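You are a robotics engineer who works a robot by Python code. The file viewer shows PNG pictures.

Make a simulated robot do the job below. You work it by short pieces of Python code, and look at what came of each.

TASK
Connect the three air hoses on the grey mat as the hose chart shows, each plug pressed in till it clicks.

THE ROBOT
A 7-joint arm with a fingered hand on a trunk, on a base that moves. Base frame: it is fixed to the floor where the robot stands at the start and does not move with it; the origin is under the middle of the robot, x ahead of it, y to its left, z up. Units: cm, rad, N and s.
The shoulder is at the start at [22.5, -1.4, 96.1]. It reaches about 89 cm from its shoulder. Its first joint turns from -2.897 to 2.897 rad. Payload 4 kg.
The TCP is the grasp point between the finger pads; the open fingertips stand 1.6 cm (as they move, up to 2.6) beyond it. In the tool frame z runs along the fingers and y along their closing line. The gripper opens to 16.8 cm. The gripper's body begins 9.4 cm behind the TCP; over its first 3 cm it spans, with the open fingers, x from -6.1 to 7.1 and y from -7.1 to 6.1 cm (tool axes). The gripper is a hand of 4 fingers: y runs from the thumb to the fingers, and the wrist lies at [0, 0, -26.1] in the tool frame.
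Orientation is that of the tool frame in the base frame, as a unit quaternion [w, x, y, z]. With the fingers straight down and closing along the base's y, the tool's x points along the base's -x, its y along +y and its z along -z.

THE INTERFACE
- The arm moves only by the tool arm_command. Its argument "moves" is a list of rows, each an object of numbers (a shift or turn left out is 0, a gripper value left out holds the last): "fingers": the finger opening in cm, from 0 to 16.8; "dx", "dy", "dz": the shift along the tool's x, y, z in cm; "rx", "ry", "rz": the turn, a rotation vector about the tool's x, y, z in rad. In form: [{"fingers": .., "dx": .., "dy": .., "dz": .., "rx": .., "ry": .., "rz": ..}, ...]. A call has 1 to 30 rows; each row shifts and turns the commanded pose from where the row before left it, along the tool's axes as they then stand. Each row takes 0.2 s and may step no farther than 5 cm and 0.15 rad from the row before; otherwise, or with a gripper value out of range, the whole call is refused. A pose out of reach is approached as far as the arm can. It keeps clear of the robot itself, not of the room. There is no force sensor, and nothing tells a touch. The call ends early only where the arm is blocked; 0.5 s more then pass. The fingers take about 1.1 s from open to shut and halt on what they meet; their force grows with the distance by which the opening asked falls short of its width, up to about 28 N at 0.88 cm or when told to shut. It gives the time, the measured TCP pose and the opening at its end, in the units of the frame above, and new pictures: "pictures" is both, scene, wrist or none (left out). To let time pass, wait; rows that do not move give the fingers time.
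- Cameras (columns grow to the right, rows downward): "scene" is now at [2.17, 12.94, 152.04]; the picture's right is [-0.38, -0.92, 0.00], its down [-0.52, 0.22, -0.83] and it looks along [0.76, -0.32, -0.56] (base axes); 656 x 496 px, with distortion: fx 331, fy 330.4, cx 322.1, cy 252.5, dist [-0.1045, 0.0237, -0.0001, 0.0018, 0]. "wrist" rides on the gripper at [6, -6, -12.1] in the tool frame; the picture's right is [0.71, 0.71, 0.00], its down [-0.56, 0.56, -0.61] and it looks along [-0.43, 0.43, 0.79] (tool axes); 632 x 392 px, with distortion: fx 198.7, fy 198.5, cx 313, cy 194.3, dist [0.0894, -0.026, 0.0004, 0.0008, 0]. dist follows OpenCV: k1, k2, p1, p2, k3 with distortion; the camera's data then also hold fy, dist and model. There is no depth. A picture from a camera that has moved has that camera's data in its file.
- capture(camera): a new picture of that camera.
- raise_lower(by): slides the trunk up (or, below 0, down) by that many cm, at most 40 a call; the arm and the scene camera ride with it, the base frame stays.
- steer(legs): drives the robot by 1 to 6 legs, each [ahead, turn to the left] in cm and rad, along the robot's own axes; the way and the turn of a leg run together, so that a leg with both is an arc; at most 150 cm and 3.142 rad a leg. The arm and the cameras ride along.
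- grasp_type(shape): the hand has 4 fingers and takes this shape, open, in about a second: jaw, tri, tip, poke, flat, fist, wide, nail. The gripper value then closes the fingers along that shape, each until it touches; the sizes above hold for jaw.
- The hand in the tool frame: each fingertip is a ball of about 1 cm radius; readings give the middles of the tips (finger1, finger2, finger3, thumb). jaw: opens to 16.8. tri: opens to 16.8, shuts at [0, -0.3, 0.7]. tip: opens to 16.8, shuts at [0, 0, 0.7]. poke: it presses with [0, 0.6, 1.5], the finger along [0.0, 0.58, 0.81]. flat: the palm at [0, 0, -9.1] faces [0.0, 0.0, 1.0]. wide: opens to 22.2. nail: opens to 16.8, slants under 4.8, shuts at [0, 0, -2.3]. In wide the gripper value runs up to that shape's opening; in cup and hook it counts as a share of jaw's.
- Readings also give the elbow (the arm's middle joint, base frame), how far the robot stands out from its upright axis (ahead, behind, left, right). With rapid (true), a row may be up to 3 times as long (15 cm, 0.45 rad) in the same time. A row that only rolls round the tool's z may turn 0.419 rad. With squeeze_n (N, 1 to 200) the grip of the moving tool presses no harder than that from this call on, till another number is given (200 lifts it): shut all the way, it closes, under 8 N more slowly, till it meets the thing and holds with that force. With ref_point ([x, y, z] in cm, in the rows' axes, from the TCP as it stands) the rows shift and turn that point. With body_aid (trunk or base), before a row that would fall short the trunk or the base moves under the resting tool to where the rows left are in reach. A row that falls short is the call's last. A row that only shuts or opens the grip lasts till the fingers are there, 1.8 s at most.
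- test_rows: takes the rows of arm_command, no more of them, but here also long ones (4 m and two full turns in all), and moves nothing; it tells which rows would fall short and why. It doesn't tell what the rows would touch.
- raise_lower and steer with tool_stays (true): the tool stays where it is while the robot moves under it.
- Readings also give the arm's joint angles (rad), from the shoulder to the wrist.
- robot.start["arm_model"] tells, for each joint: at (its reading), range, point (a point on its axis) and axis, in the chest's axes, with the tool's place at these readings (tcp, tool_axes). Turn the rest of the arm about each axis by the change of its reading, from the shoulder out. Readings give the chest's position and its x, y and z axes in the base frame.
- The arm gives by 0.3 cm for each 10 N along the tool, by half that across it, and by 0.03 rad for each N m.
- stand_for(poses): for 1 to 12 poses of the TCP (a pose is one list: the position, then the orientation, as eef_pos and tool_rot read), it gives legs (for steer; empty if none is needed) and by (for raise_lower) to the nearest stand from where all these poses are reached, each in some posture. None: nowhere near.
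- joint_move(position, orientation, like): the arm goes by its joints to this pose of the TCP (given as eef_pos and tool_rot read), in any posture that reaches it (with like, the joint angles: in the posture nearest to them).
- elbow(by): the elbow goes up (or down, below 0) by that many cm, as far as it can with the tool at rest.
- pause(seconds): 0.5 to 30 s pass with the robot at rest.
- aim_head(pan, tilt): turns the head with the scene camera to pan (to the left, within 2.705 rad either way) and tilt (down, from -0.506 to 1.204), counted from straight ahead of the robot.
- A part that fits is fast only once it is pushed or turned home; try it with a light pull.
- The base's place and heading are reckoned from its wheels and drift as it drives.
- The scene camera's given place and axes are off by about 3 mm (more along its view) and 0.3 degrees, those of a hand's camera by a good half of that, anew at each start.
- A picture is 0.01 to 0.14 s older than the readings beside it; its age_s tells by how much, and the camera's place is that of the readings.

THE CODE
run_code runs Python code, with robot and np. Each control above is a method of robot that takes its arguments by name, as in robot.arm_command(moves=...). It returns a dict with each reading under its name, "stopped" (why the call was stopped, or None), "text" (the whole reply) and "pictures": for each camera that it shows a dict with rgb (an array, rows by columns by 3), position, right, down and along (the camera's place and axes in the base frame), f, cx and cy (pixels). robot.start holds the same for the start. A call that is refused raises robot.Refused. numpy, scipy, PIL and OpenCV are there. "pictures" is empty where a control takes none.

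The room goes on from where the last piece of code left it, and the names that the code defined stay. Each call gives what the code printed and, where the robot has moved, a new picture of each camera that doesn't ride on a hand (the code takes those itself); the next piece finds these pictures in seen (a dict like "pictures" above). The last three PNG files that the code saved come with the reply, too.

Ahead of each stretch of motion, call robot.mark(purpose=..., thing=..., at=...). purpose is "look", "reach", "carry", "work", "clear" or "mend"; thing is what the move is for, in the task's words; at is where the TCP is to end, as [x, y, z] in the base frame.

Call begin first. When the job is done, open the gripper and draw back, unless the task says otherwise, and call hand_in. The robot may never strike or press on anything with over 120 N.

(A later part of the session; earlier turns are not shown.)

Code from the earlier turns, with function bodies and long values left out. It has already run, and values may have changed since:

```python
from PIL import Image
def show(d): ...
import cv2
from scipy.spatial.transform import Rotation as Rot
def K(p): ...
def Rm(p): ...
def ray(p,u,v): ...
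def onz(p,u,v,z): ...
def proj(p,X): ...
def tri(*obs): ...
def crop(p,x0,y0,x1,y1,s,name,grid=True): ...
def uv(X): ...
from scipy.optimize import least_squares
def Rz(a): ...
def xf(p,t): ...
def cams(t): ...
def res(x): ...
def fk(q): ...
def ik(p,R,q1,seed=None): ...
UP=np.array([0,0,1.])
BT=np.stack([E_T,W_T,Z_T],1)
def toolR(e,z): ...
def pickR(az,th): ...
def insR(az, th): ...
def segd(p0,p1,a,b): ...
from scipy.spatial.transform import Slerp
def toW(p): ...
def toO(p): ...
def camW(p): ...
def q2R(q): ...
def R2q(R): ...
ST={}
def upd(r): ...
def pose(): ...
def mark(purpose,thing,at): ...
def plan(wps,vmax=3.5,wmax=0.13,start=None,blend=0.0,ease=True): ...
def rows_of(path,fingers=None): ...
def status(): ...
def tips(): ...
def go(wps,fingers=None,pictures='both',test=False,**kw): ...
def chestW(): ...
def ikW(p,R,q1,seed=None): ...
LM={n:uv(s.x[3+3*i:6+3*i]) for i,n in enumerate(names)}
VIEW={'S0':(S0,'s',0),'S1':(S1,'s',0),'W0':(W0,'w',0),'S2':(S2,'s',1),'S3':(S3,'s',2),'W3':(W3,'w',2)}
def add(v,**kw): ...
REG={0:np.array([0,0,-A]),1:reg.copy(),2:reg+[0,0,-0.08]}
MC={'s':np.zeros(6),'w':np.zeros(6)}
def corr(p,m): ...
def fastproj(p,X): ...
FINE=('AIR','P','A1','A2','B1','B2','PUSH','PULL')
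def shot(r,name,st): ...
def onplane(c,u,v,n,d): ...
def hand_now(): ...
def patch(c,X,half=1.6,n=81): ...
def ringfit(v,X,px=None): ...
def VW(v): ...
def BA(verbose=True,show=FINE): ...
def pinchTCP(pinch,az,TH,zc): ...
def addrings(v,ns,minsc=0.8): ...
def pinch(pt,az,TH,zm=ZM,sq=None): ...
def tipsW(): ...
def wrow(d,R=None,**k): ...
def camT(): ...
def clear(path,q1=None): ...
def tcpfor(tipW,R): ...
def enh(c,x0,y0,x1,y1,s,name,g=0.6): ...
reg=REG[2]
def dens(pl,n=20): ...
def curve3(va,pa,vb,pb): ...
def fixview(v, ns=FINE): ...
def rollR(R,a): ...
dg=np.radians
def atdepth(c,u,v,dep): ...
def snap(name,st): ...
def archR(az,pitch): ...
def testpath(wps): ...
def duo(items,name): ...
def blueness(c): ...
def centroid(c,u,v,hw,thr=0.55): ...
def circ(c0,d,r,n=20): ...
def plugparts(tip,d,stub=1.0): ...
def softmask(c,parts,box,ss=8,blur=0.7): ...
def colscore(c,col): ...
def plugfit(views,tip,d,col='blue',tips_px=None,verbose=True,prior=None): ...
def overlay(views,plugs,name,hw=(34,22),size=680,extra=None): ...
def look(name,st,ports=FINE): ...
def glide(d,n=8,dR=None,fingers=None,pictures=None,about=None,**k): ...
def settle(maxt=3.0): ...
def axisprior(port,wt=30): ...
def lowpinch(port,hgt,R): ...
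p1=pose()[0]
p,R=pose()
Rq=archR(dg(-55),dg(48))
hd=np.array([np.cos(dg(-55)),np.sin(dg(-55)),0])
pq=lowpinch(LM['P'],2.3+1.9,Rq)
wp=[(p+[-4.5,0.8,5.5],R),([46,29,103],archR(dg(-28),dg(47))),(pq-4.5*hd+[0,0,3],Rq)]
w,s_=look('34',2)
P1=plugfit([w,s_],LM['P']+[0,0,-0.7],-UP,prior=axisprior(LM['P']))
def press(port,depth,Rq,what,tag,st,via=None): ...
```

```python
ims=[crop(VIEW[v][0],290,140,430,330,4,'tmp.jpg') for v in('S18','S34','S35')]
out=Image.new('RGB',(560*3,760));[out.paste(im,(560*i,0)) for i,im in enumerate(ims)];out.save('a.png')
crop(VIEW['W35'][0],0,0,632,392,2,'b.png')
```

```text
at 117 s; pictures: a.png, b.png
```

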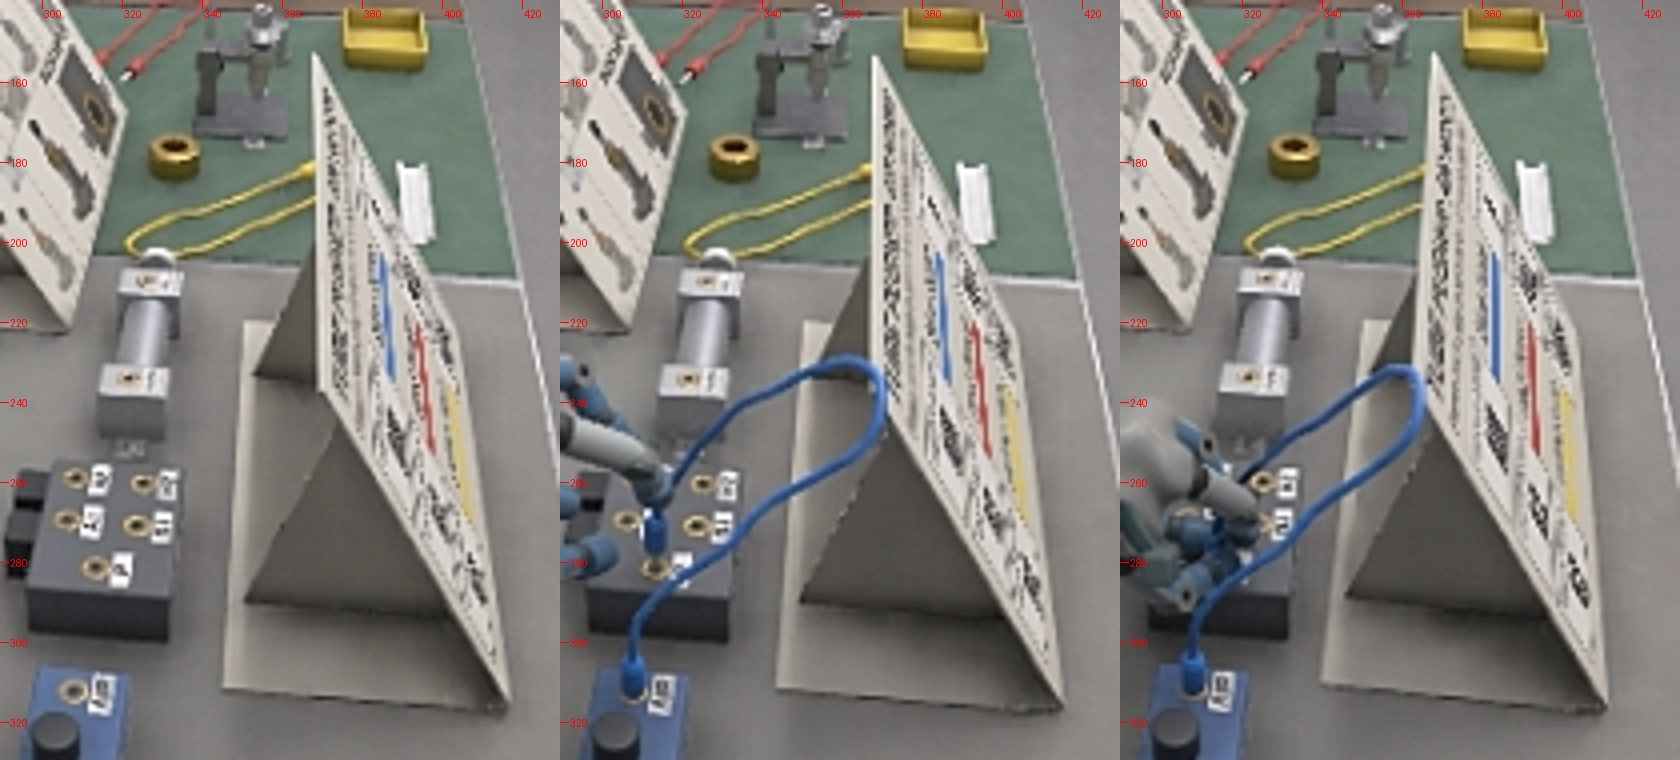

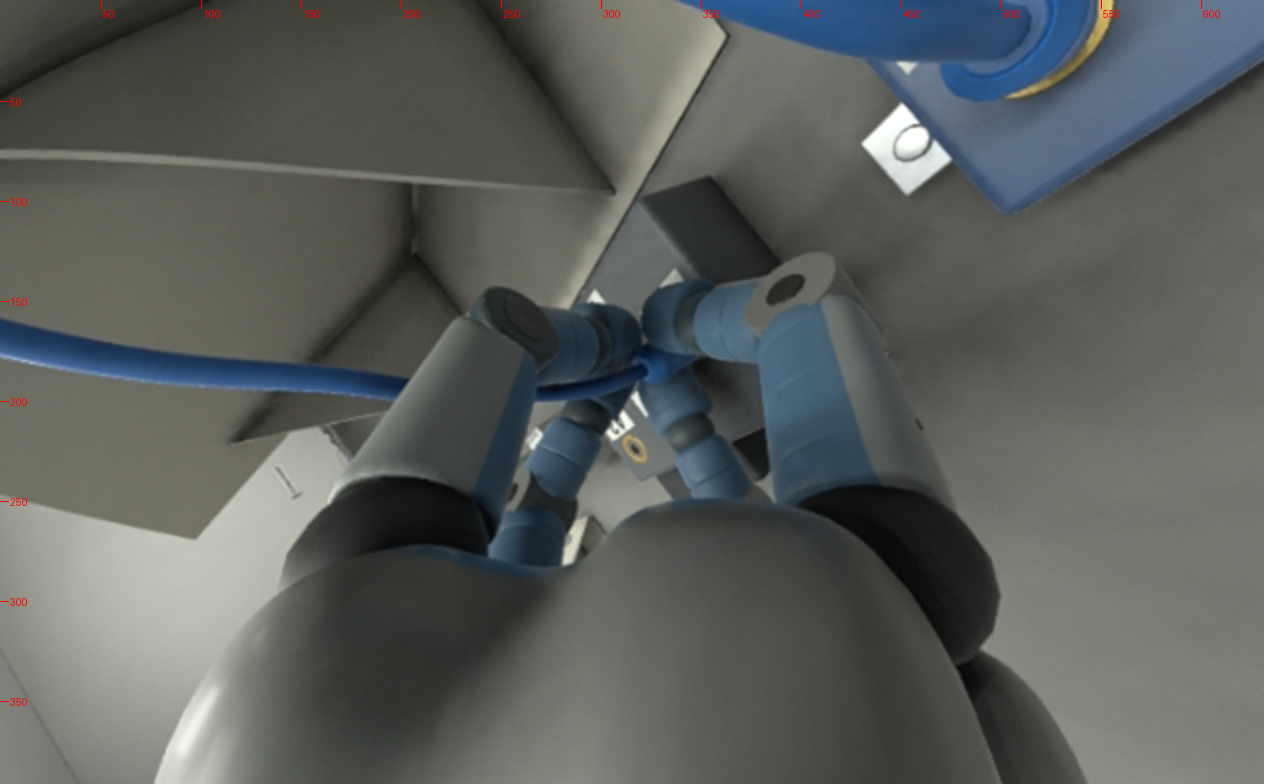

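```python
def pulltest(port,what,tag,st,up=1.55):
    p1=pose()[0];mark('work',what,p1+[0,0,0.4])
    upd(robot.arm_command(moves=[wrow([0,0,up*x]) for x in(.35,.4,.25)]));status();print('asked',up,'moved',pose()[0]-p1)
    w,s_=look(tag,st);overlay([w,s_],[(LM[port]+[0,0,-3.0],-UP)],'a.png',(60,26),extra=[LM[port]])
pulltest('P','blue hose plug in P','36',2)
```

```text
t 118.2 tcp [58.63 21.36 94.5 ] z [ 0.38 -0.54 -0.75] e [-0.82 -0.58  0.  ] w 1.01 q [-0.691, 1.203, 0.635, 1.674, 0.791, 0.452, -1.557] stop None
asked 1.55 moved [0.09 0.11 0.23]
rings [['A2'], []]
at 118 s; pictures: scene, a.png
```

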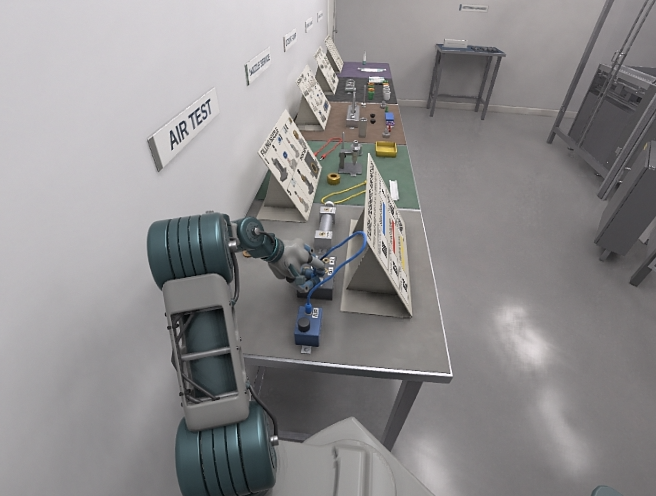

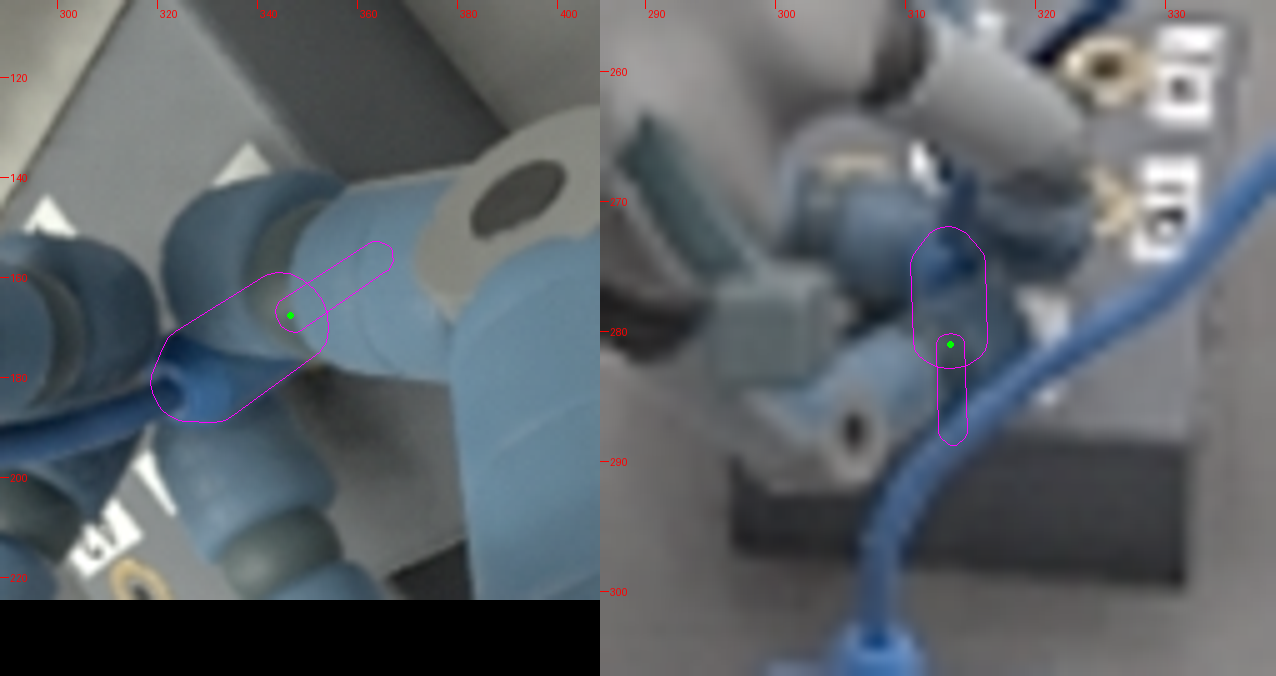

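```python
p,R=pose()
mark('clear','blue hose plug in P',[56,29,121])
upd(robot.arm_command(moves=[wrow([0,0,-0.35]),{'fingers':4.8}]))
Rt=pickR(dg(194),0)
wp=[(p-4.5*hd+[0,0,4.5],R),([55,29,108],Slerp([0,1],Rot.from_matrix([R,Rt]))(0.5).as_matrix()),([56,29,121.5],Rt)]
testpath(wp)
r=go(wp,vmax=3,wmax=0.11,blend=1.5)
w,s_=look('37',2)
for n in('AIR','P'): print(n,plugfit([w,s_],LM[n]+[0,0,-3],-UP,prior=axisprior(LM[n]))[0]-LM[n])
crop(w,0,0,632,392,2,'a.png')
```

```text
would fall short: row 3 (row 3: joint 5 at its end (1 is at the shoulder); short by 10.1 cm and 0.314 rad; another posture of the arm reaches the last pose; with body_aid the robot looks for a place from which the rows are in reach)

t 121.9 tcp [ 55.25  28.86 111.29] z [ 0.13 -0.24 -0.96] e [-0.92 -0.38 -0.03] w 4.9 q [0.012, 0.26, 0.335, 1.293, 1.464, 1.292, -2.039] stop None
rings [['A1'], ['A1', 'A2', 'B1']]
tip [47.3  21.71 88.94] dir [-0.02 -0.02 -1.  ] lean 1.4
AIR [-0.07 -0.11 -2.45]
tip [58.06 21.88 88.9 ] dir [ 0.01  0.01 -1.  ] lean 1.2
P [ 0.05  0.04 -2.52]
at 122 s; pictures: scene, a.png
```

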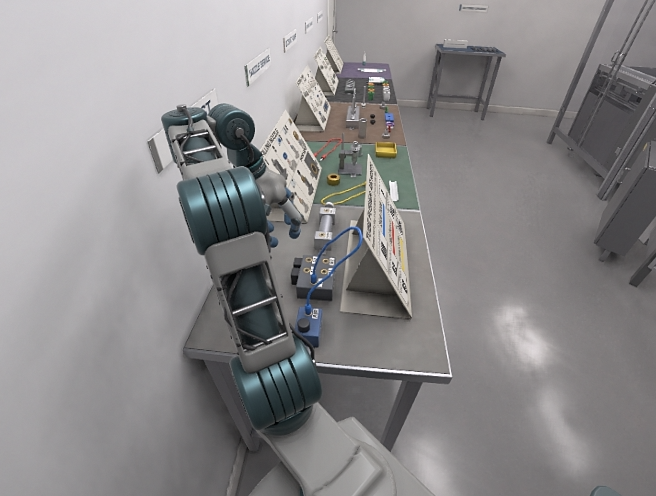

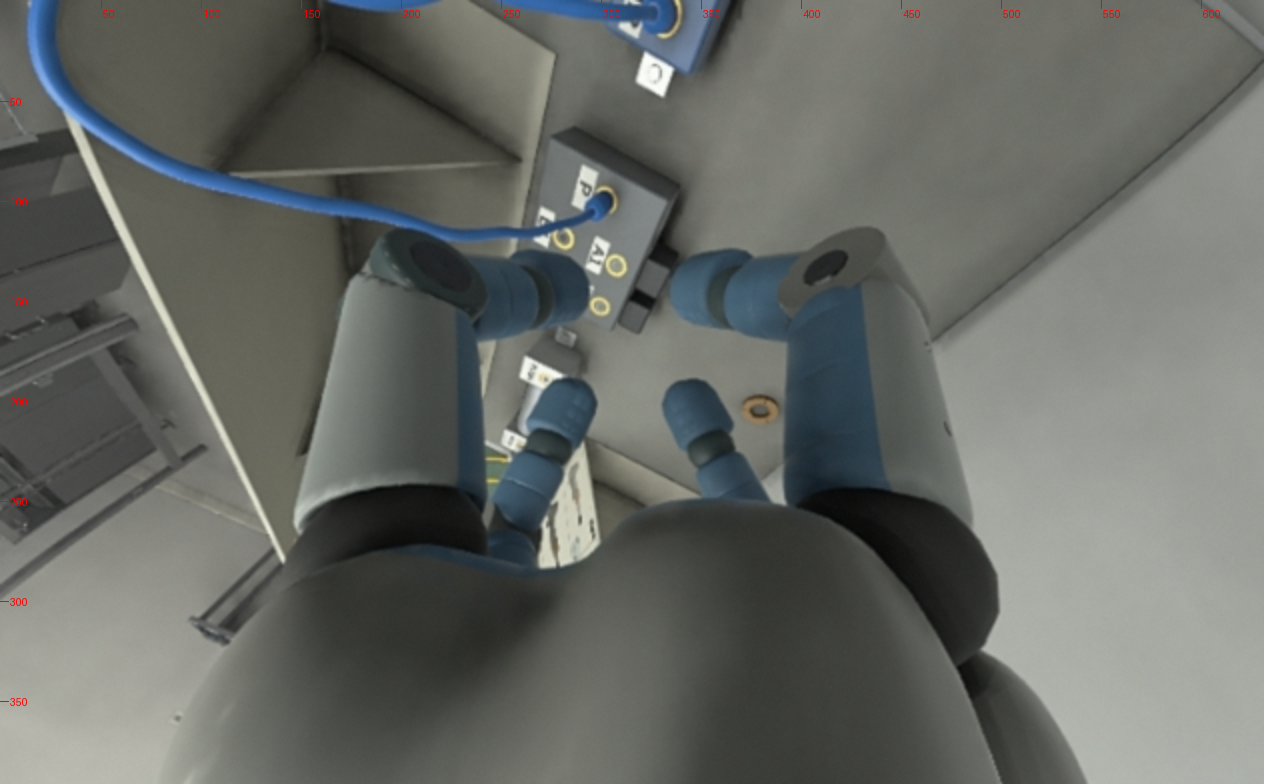

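```python
_go=go
def go(wps,fingers=None,pictures='both',test=False,**kw):
    if not test:
        rows=rows_of(plan(wps,**{k:v for k,v in kw.items() if k not in('squeeze_n','body_aid')}))
        if len(rows)>30: rows=rows_of(plan(wps,**{k:v for k,v in kw.items() if k not in('squeeze_n','body_aid')})[::2])
        t=robot.test_rows(moves=rows[:30])['text']
        if not t.startswith('every row'): raise RuntimeError(t)
    return _go(wps,fingers,pictures,test,**kw)
def jmove(p,R,q):
    r=upd(robot.joint_move(position=[float(x) for x in toO(p)],orientation=[float(x) for x in R2q(Rz(reg[2]).T@R)],like=[float(x) for x in q]));status();return r
pT=np.array([58,29,122.]);RT=rollR(pickR(dg(12),dg(18)),dg(178))
q=ikW(pT,RT,0.0,[0,0.6,0.1,1.2,0,1.3,-0.7]);print(q)
mark('clear','blue hose',pT)
jmove(pT,RT,q);print(ST['stands out'],toW([*ST['robot x, y, heading'][:2],0]),np.degrees(ST['robot x, y, heading'][2]+reg[2]))
```

```text
None
Traceback (most recent call last):
  File "code69", line 15, in <module>
    jmove(pT,RT,q);print(ST['stands out'],toW([*ST['robot x, y, heading'][:2],0]),np.degrees(ST['robot x, y, heading'][2]+reg[2]))
    ~~~~~^^^^^^^^^
  File "code69", line 11, in jmove
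    r=upd(robot.joint_move(position=[float(x) for x in toO(p)],orientation=[float(x) for x in R2q(Rz(reg[2]).T@R)],like=[float(x) for x in q]));status();return r
                                                                                                                                           ^
TypeError: 'NoneType' object is not iterable
at 122 s; pictures: none, as the robot has not moved
```

```python
o,Rb=chestW();print(o)
for q in([0,0.62,0.05,1.35,0,1.35,-0.6],[0,0.62,0.1,1.3,0,1.35,-0.6]):
    P,R_,pts=fk(np.array(q));print(Rb@P+o,(Rb@R_@BT).T)
```

```text
[  4.47   5.39 110.57]
[ 60.49  32.58 120.89] [[-0.93 -0.04 -0.37]
 [-0.07  1.    0.07]
 [ 0.37  0.09 -0.92]]
[ 61.75  32.88 120.61] [[-0.93 -0.04 -0.37]
 [-0.07  1.    0.07]
 [ 0.37  0.09 -0.92]]
at 122 s; pictures: none, as the robot has not moved
```

```python
q=np.array([0,0.68,-0.01,1.38,0,1.35,-0.6]);P,R_,pts=fk(q);pT=Rb@P+o;RT=Rb@R_;print(pT)
mark('clear','blue hose',pT)
jmove(pT,RT,q);print(ST['stands out'],toW([*ST['robot x, y, heading'][:2],0]),np.degrees(ST['robot x, y, heading'][2]+reg[2]));print(tipsW())
w,s_=look('38',2);crop(w,0,0,632,392,2,'a.png')
```

```text
[ 59.93  29.88 122.27]
t 124.0 tcp [ 59.76  29.82 122.19] z [ 0.4   0.07 -0.91] e [-0.92  0.02 -0.4 ] w 4.9 q [0.023, 0.641, -0.014, 1.381, 0.038, 1.356, -0.621] stop None
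[61.2, 26.2, 26.7, 32.9] [4.32 5.32 0.  ] 49.28386689734239
[[ 57.87  32.3  120.76]
 [ 62.14  32.16 122.77]
 [ 62.17  27.45 122.23]
 [ 57.8   27.47 120.5 ]]
rings [['A1', 'A2', 'B1', 'B2'], ['A1', 'B1', 'B2']]
at 124 s; pictures: scene, a.png
```

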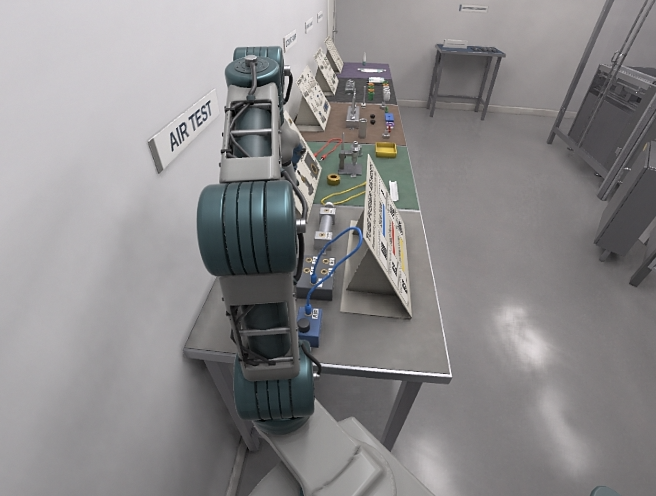

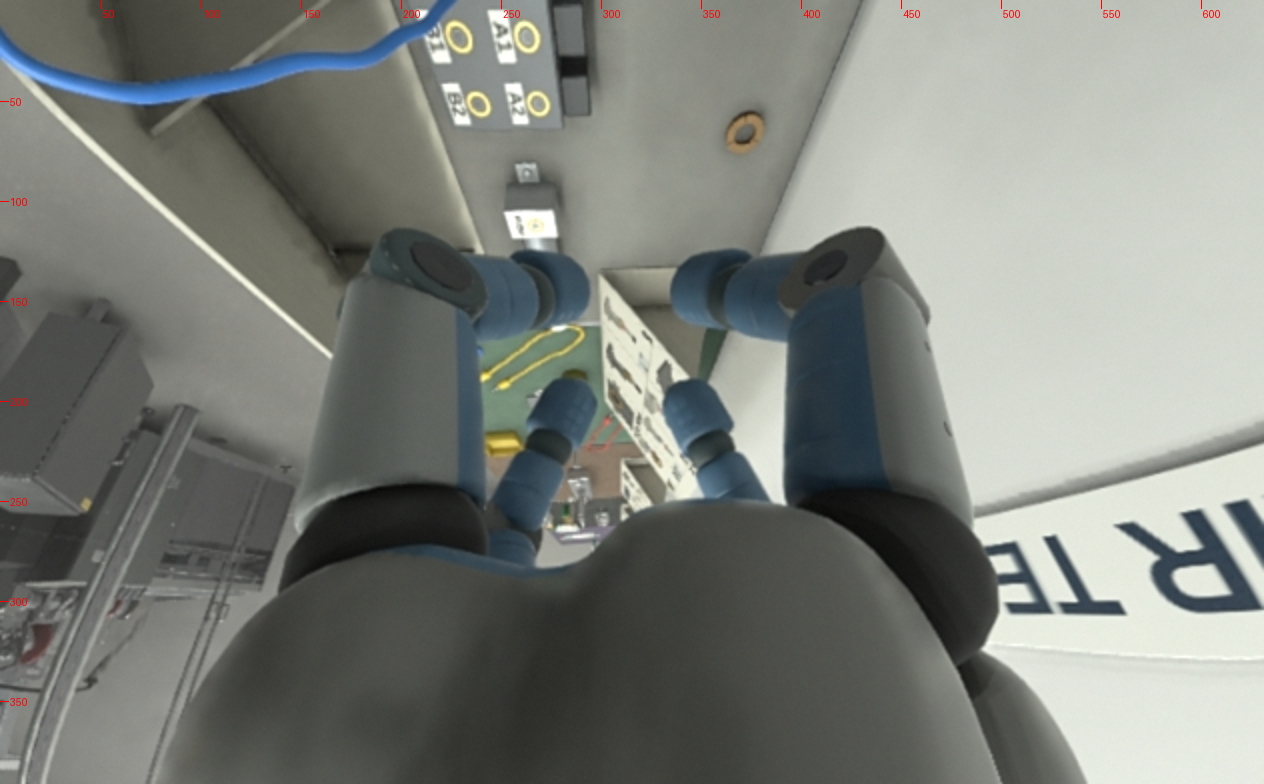

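```python
mark('reach','yellow hose',[130,10,122])
r=upd(robot.steer(legs=[[-7,0],[0,-2.431],[24,0],[70.7,1.571],[33,0],[39.3,1.571]]));print(r['stopped']);status()
print(toW([*ST['robot x, y, heading'][:2],0]),np.degrees(ST['robot x, y, heading'][2]+reg[2]))
r=upd(robot.aim_head(pan=-0.2,tilt=0.8))
REG[3]=REG[2].copy();w,s_=snap('39',3)
crop(s_,0,60,656,420,2,'a.png');crop(w,0,0,632,392,2,'b.png')
```

```text
None
t 141.6 tcp [121.6    9.12 122.25] z [ 0.25  0.32 -0.91] e [-0.69 -0.6  -0.4 ] w 4.9 q [0.026, 0.635, -0.016, 1.384, 0.037, 1.354, -0.62] stop None
[ 97.2 -46.2   0. ] 91.62544795751023
at 143 s; pictures: scene, a.png, b.png
```

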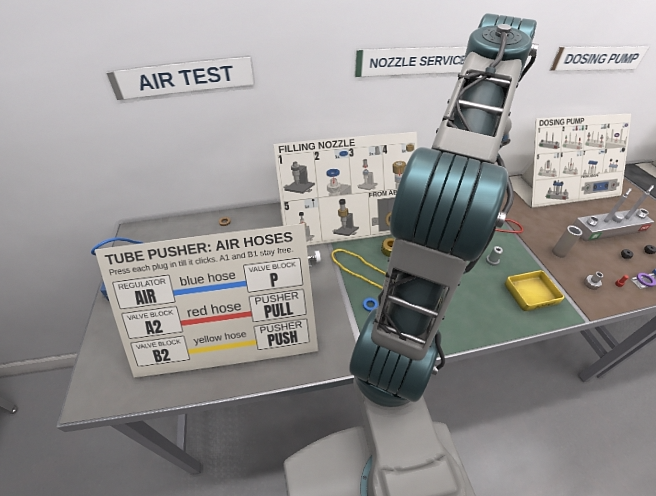

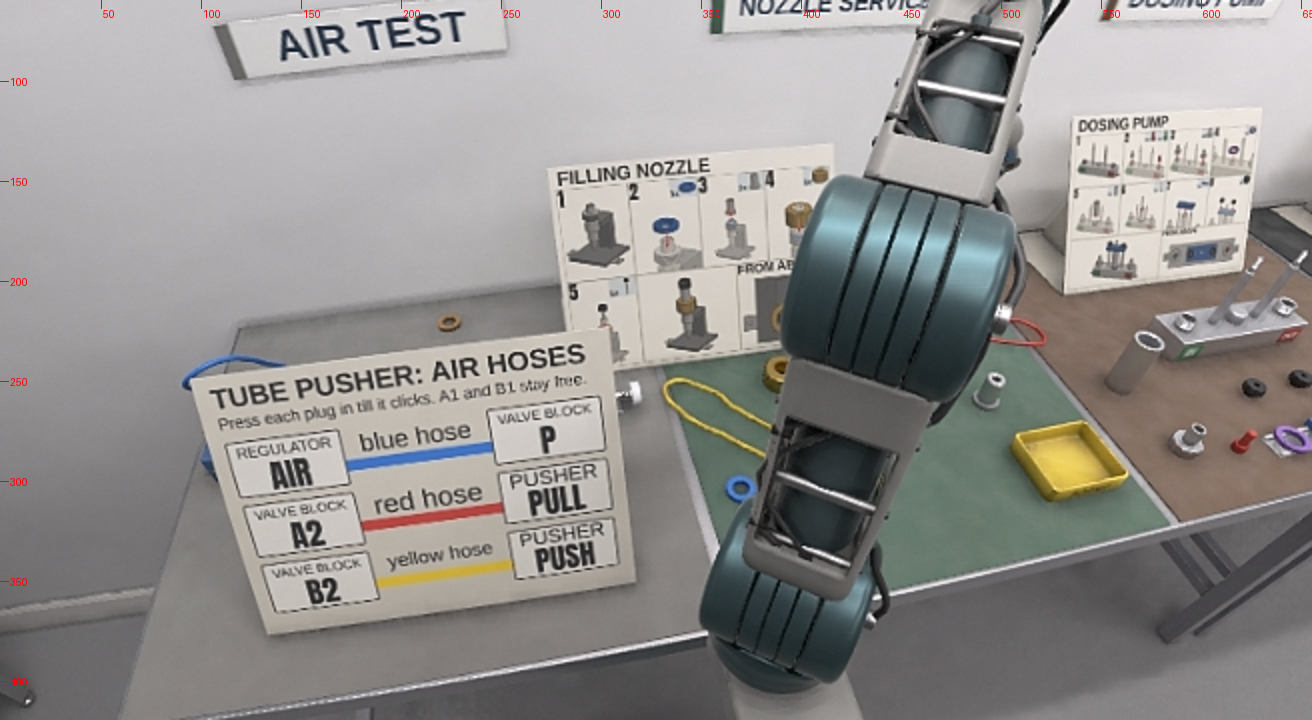

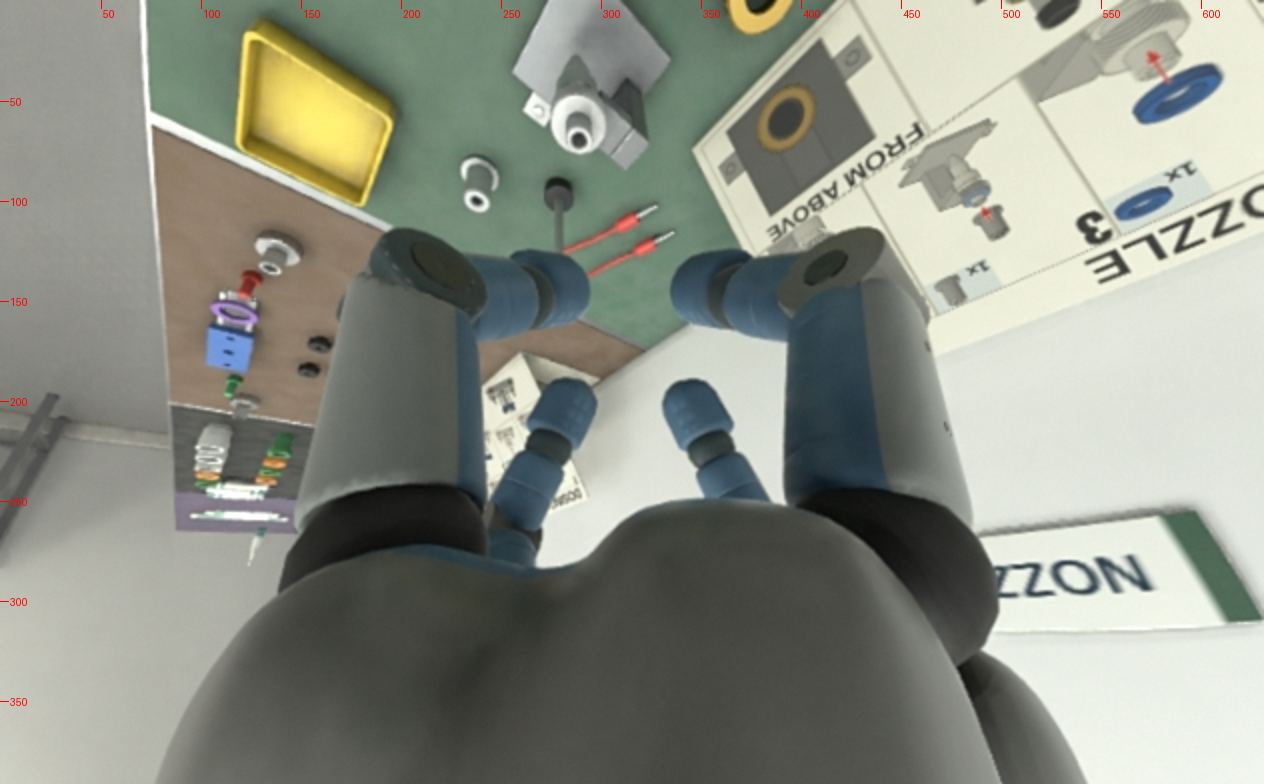

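```python
def regfit(st,obs_):
    # obs_: (view, X, px)
    def f(t):
        return np.concatenate([fastproj(xf(corr(VIEW[v][0],MC[VIEW[v][1]]),t),X)[0]-px for v,X,px in obs_])
    s=least_squares(f,REG[st],loss='soft_l1',f_scale=2);REG[st]=s.x;print('reg',s.x*[1,1,57.3],'res',s.fun.round(1))
BA(show=('ring','nut','nchart_top','rod','ncl','nchart_bn'))
regfit(3,[('S39',LM['ring'],(224,221)),('S39',LM['nchart_top'],(416,131)),('S39',[36.3,-13.6,86.6],(56,425)),('W39',[133.8,28,86.8],(346,74))])
reg=REG[3];status();print(toW([*ST['robot x, y, heading'][:2],0]),np.degrees(ST['robot x, y, heading'][2]+reg[2]))
def topdown(c,u0,u1,v0,v1,z,s,name):
    from PIL import ImageDraw
    us=u0+np.arange((u1-u0)*s)/s;vs=v1-np.arange((v1-v0)*s)/s;gu,gv=np.meshgrid(us,vs)
    P=np.stack([gu.ravel(),gv.ravel(),np.full(gu.size,z)],1);px=fastproj(c,P);cc=(P-c['position'])@Rm(c)
    bad=(cc[:,2]<0.1)|(np.hypot(cc[:,0],cc[:,1])>2.0*cc[:,2]);px[bad]=-9
    im=Image.fromarray(cv2.remap(c['rgb'],px[:,0].reshape(gu.shape).astype('f4'),px[:,1].reshape(gu.shape).astype('f4'),cv2.INTER_CUBIC));d=ImageDraw.Draw(im)
    for u in range((u0//5+1)*5,u1,5): d.line([(u-u0)*s,0,(u-u0)*s,8],fill=(255,0,0));d.text(((u-u0)*s+2,8),str(u),fill=(255,0,0))
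    for v in range((v0//5+1)*5,v1,5): d.line([0,(v1-v)*s,8,(v1-v)*s],fill=(255,0,0));d.text((10,(v1-v)*s-5),str(v),fill=(255,0,0))
    im.save(name);return im
topdown(VW('W15'),88,150,-18,38,87,16,'a.png');topdown(VW('W39'),115,180,-18,52,87,14,'b.png');topdown(VW('S39'),88,180,-18,52,87,11,'c.png')
```

```text
{'S0': 0.37, 'W0': 0.36, 'S2': 0.21, 'S3': 0.08, 'W3': 0.22, 'W4': 0.25, 'W5': 0.21, 'W7': 0.05, 'W10': 0.07, 'S10': 0.05, 'W14': 0.05, 'S14': 0.05, 'W20': 0.04, 'S20': 0.03, 'W21': 0.04, 'S21': 0.03, 'W22': 0.08, 'S22': 0.07, 'W23': 0.06, 'S23': 0.05, 'W24': 0.08, 'S24': 0.07, 'W25': 0.04, 'S25': 0.04, 'W26': 0.1, 'S26': 0.0, 'W28': 0.04, 'S28': 0.02, 'W29': 0.03, 'S29': 0.0, 'S30': 0.11, 'S31': 0.1, 'S32': 0.04, 'S33': 0.09, 'W34': 0.01, 'S34': 0.12, 'W35': 0.13, 'S35': 0.02, 'W36': 0.1, 'W37': 0.0, 'S37': 0.06, 'W38': 0.05, 'S38': 0.06, 'hand': 0.43}
mounts [-0.1   0.09 -0.18 -0.33 -0.05  0.12] [-0.1   0.22 -0.12 -0.17 -0.02 -0.1 ]
{0: array([-0.  ,  0.  , 29.22]), 1: array([-0.03,  0.09, 32.86]), 2: array([-0.  ,  0.22, 27.57]), 3: array([    82493.01,    -39539.68, -13603911.07])}
ring [72.46 44.82 87.07]
nut [120.44  21.78  89.77]
nchart_top [128.3   41.41 114.27]
rod [145.3   19.55  99.15]
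ncl [91.17 47.83 86.51]
nchart_bn [90.88 28.83 86.53]
reg [ 54803.68 -94184.7   -6965.2 ] res [   5.3 -281.3 -186.5 -191.2  173.1 -485.3  236.7  214.1]
t 143.0 tcp [ 54700.34 -94249.52    122.3 ] z [-0.07 -0.4  -0.91] e [ 0.33  0.86 -0.4 ] w 4.9 q [0.028, 0.634, -0.016, 1.384, 0.035, 1.354, -0.618] stop None
[ 54695.94 -94189.11      0.  ] -6900.516500398465
at 143 s; pictures: a.png, b.png, c.png
```

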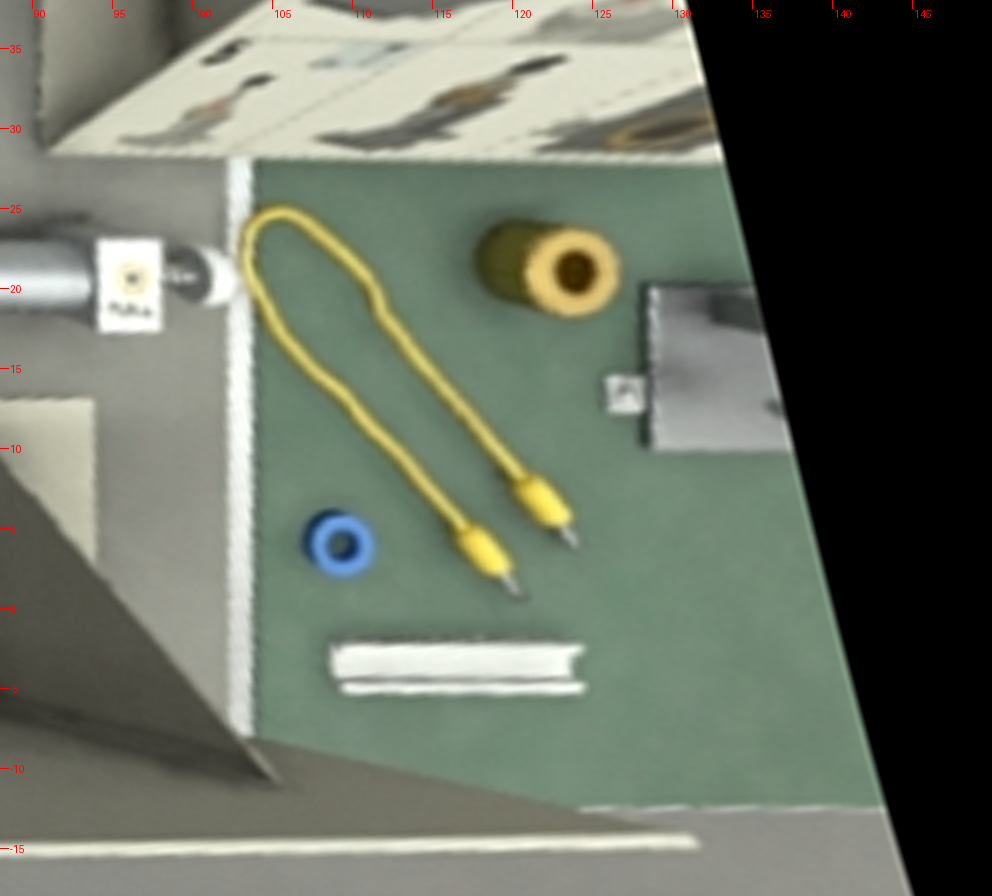

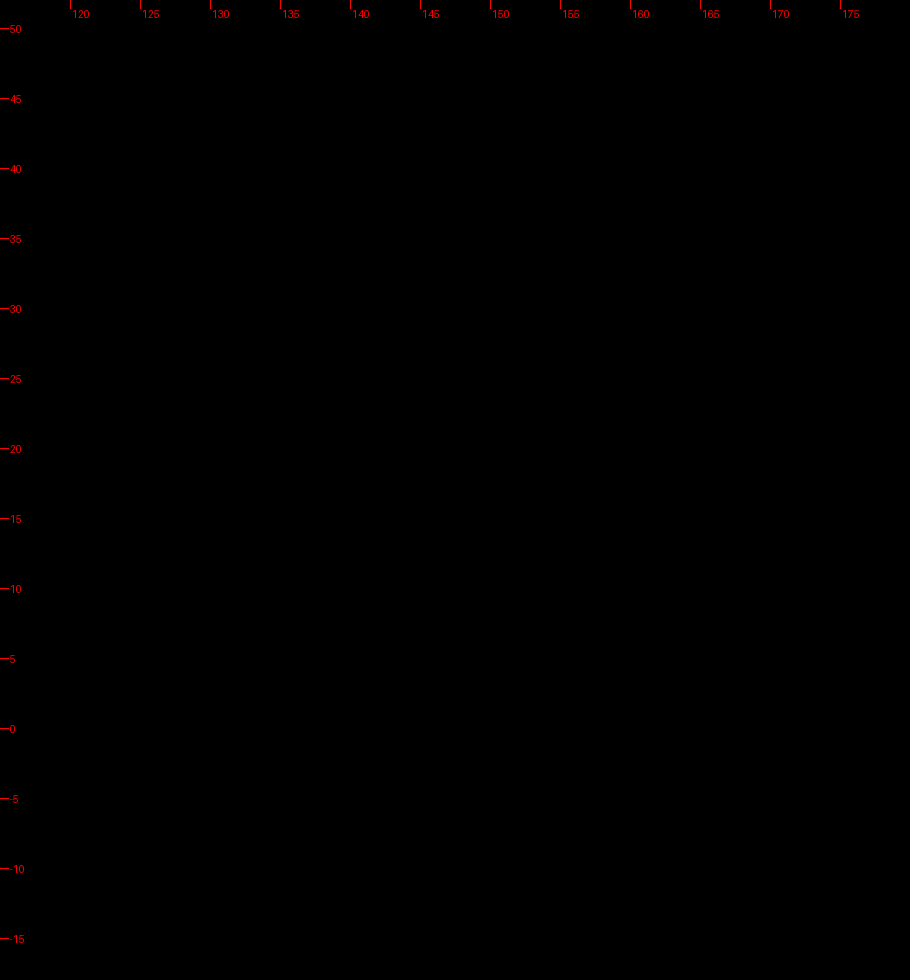

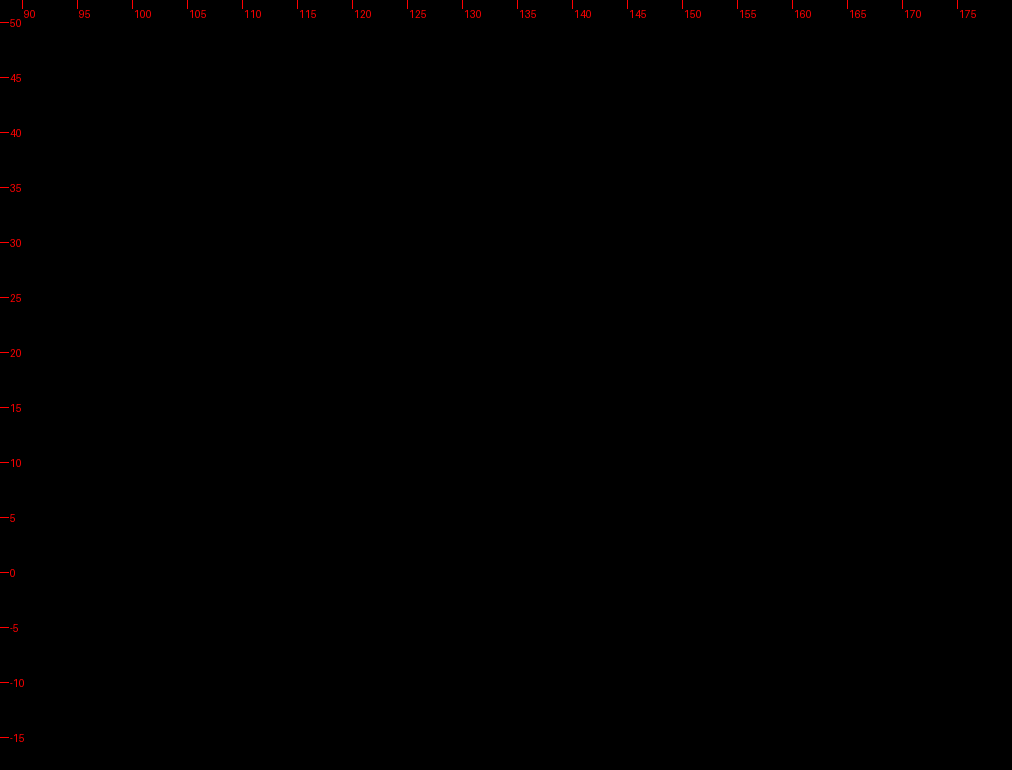

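```python
REG[3]=REG[2].copy()
regfit(3,[('S39',LM['ring'],(224,221)),('S39',LM['nchart_top'],(416,131)),('S39',[36.3,-13.6,86.6],(56,425)),('W39',[133.8,28,86.8],(346,74)),('S39',[109,4,87.3],(369.5,303.5))])
reg=REG[3];status();print(toW([*ST['robot x, y, heading'][:2],0]),np.degrees(ST['robot x, y, heading'][2]+reg[2]))
for n in FINE:print(n,LM[n])
topdown(VW('W39'),115,180,-18,52,87,14,'b.png');topdown(VW('S39'),88,180,-18,52,87,11,'c.png')
```

```text
reg [ 6.82  5.31 26.31] res [  0.8  -0.8 -10.8  -0.5  -1.9   0.4  -4.6   3.9  -0.6   0.3]
t 143.0 tcp [128.63  11.87 122.3 ] z [ 0.25  0.32 -0.91] e [-0.7  -0.59 -0.4 ] w 4.9 q [0.028, 0.634, -0.016, 1.384, 0.035, 1.354, -0.618] stop None
[103.18 -43.08   0.  ] 90.47545041051677
AIR [47.38 21.85 91.36]
P [58.07 21.84 91.37]
A1 [62.46 24.45 91.38]
A2 [66.86 24.44 91.37]
B1 [62.47 19.45 91.37]
B2 [66.87 19.45 91.36]
PUSH [78.96 21.88 91.39]
PULL [92.91 21.88 91.44]
at 143 s; pictures: b.png, c.png
```

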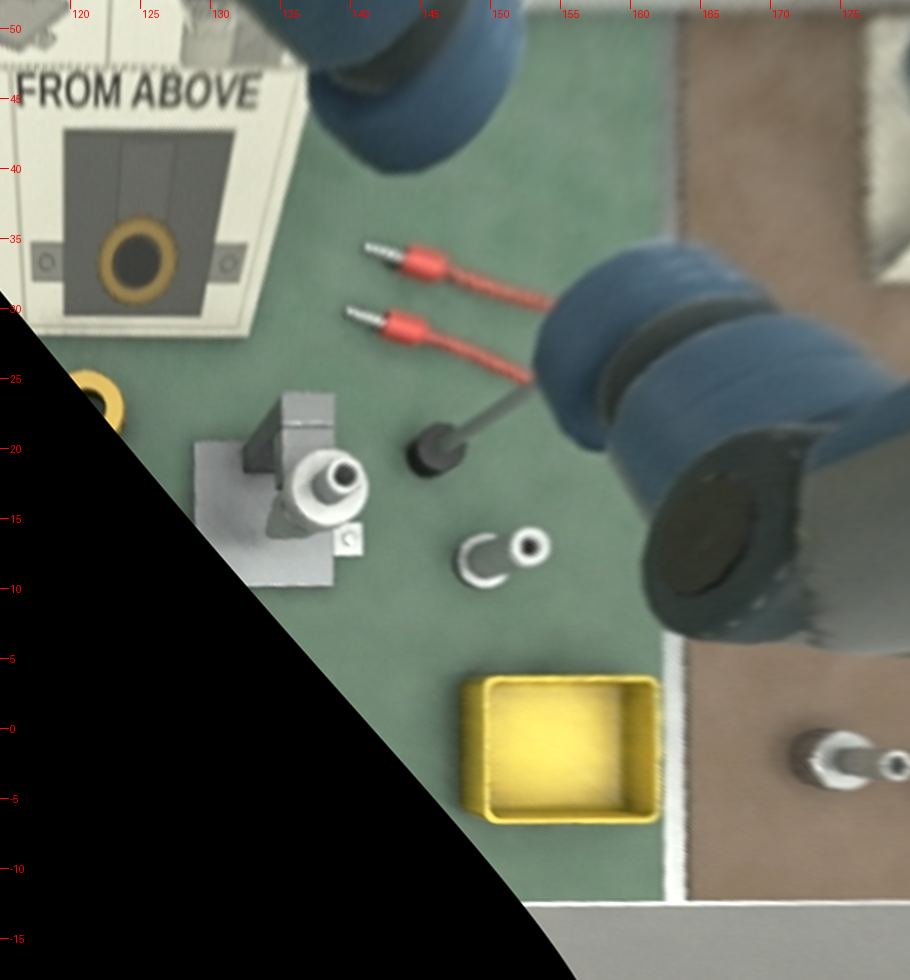

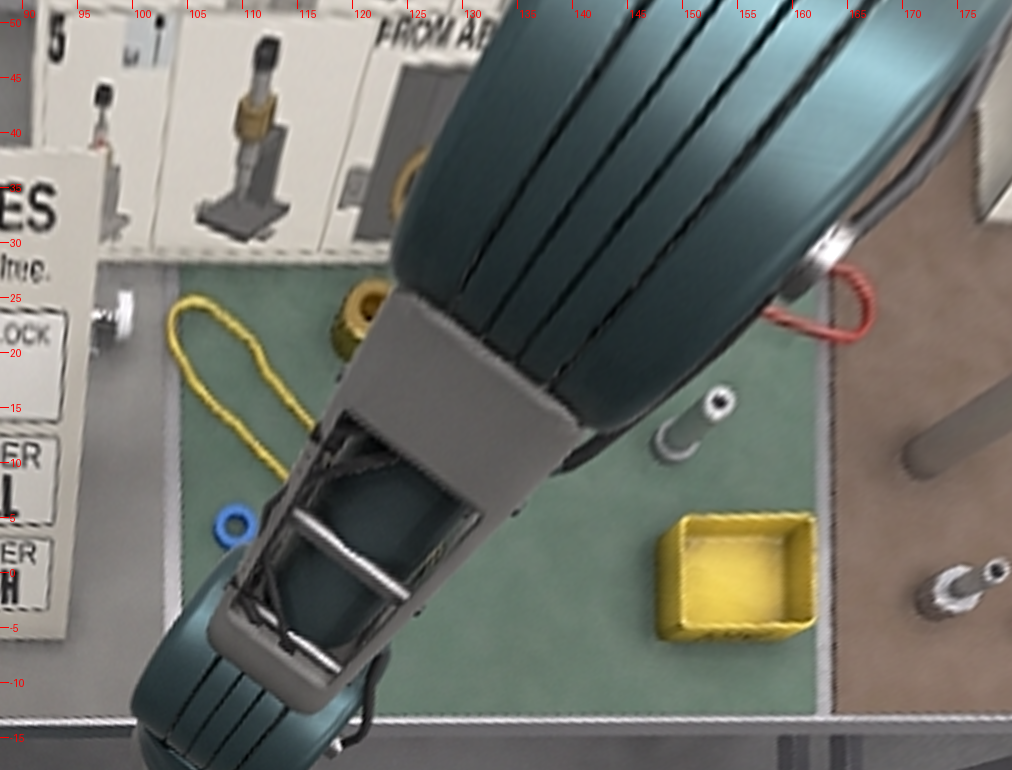

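```python
azp=dg(-50);Rg=pickR(azp-np.pi/2,0)
pg=np.array([117.6,4.6,94.0])
mark('reach','yellow hose plug',pg)
r=go([([119.5,5.5,104],Rg),(pg,Rg)],fingers=4.5,vmax=3.5,blend=2)
w,s_=snap('40',3);print(tips())
crop(w,0,0,632,392,2,'a.png');topdown(w,100,135,-10,25,87.4,28,'b.png')
```

```text
t 145.6 tcp [117.58   4.75  93.82] z [ 0. -0. -1.] e [-0.77 -0.64 -0.  ] w 4.49 q [-0.122, 0.712, 0.112, 2.182, 0.005, 0.846, -0.499] stop None
[[ 2.26  2.3   0.7 ]
 [-2.28  2.23  0.67]
 [-2.22 -2.26  0.57]
 [ 2.25 -2.16  0.65]]
at 146 s; pictures: scene, a.png, b.png
```

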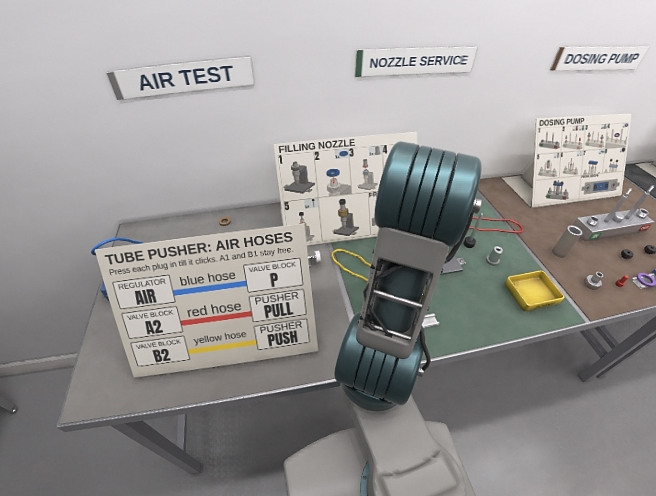

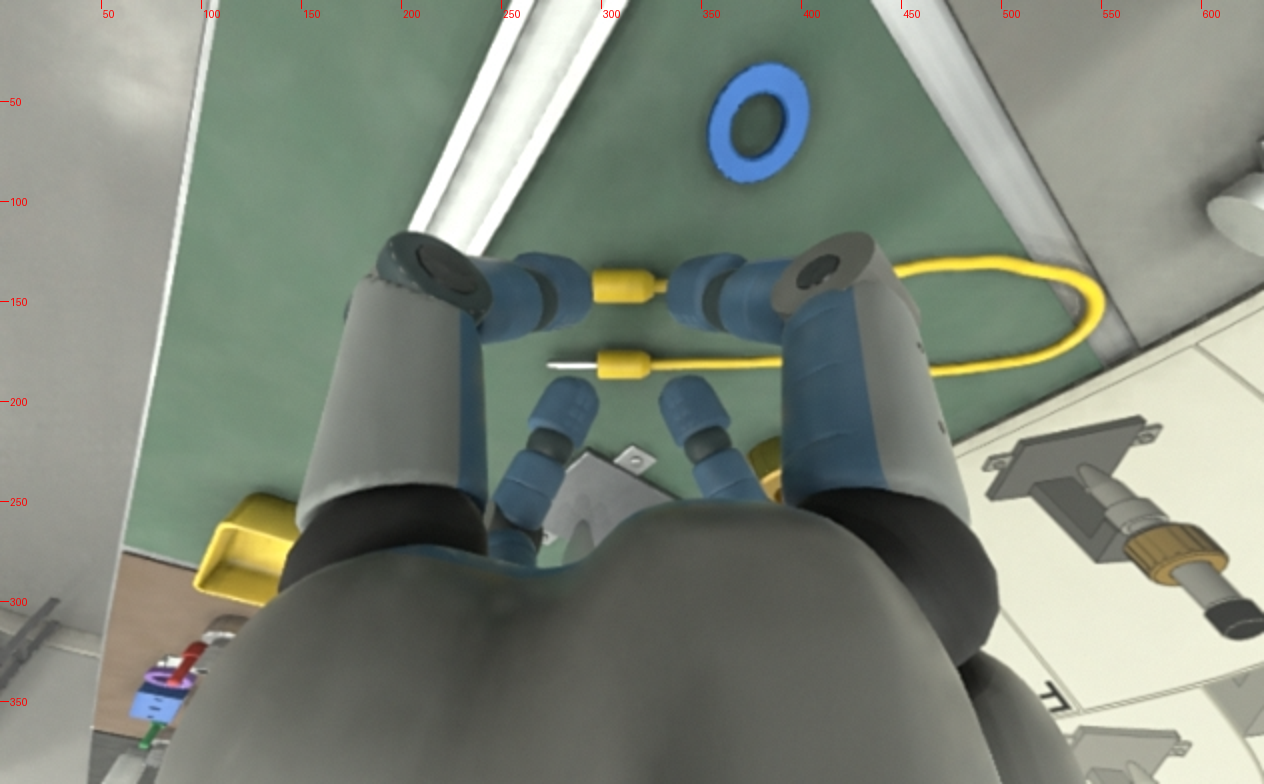

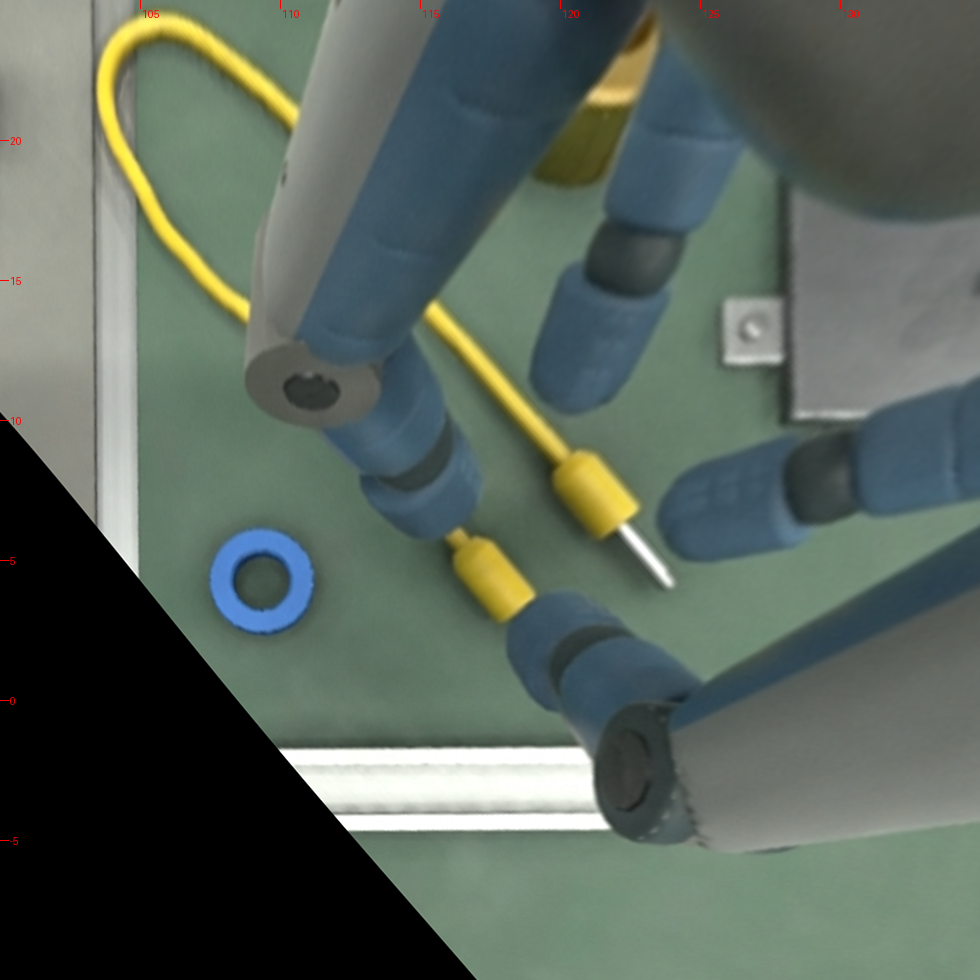

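```python
import inspect
status()
print(REG, reg)
print(sorted(VIEW.keys()))
from PIL import Image
Image.fromarray(VW('W40')['rgb']).resize((1264,784),Image.LANCZOS).save('w40.png')
```

```text
t 145.6 tcp [117.58   4.75  93.82] z [ 0. -0. -1.] e [-0.77 -0.64 -0.  ] w 4.49 q [-0.122, 0.712, 0.112, 2.182, 0.005, 0.846, -0.499] stop None
{0: array([-0.  ,  0.  ,  0.51]), 1: array([-0.03,  0.09,  0.57]), 2: array([-0.  ,  0.22,  0.48]), 3: array([6.82, 5.31, 0.46])} [6.82 5.31 0.46]
['S0', 'S1', 'S10', 'S11', 'S12', 'S13', 'S14', 'S15', 'S16', 'S17', 'S18', 'S19', 'S2', 'S20', 'S21', 'S22', 'S23', 'S24', 'S25', 'S26', 'S27', 'S28', 'S29', 'S3', 'S30', 'S31', 'S32', 'S33', 'S34', 'S35', 'S36', 'S37', 'S38', 'S39', 'S4', 'S40', 'S5', 'S6', 'S7', 'S8', 'S9', 'W0', 'W10', 'W11', 'W12', 'W13', 'W14', 'W15', 'W16', 'W17', 'W18', 'W19', 'W20', 'W21', 'W22', 'W23', 'W24', 'W25', 'W26', 'W27', 'W28', 'W29', 'W3', 'W30', 'W31', 'W32', 'W33', 'W34', 'W35', 'W36', 'W37', 'W38', 'W39', 'W4', 'W40', 'W4b', 'W5', 'W6', 'W7', 'W8', 'W9']
at 146 s; pictures: w40.png
```

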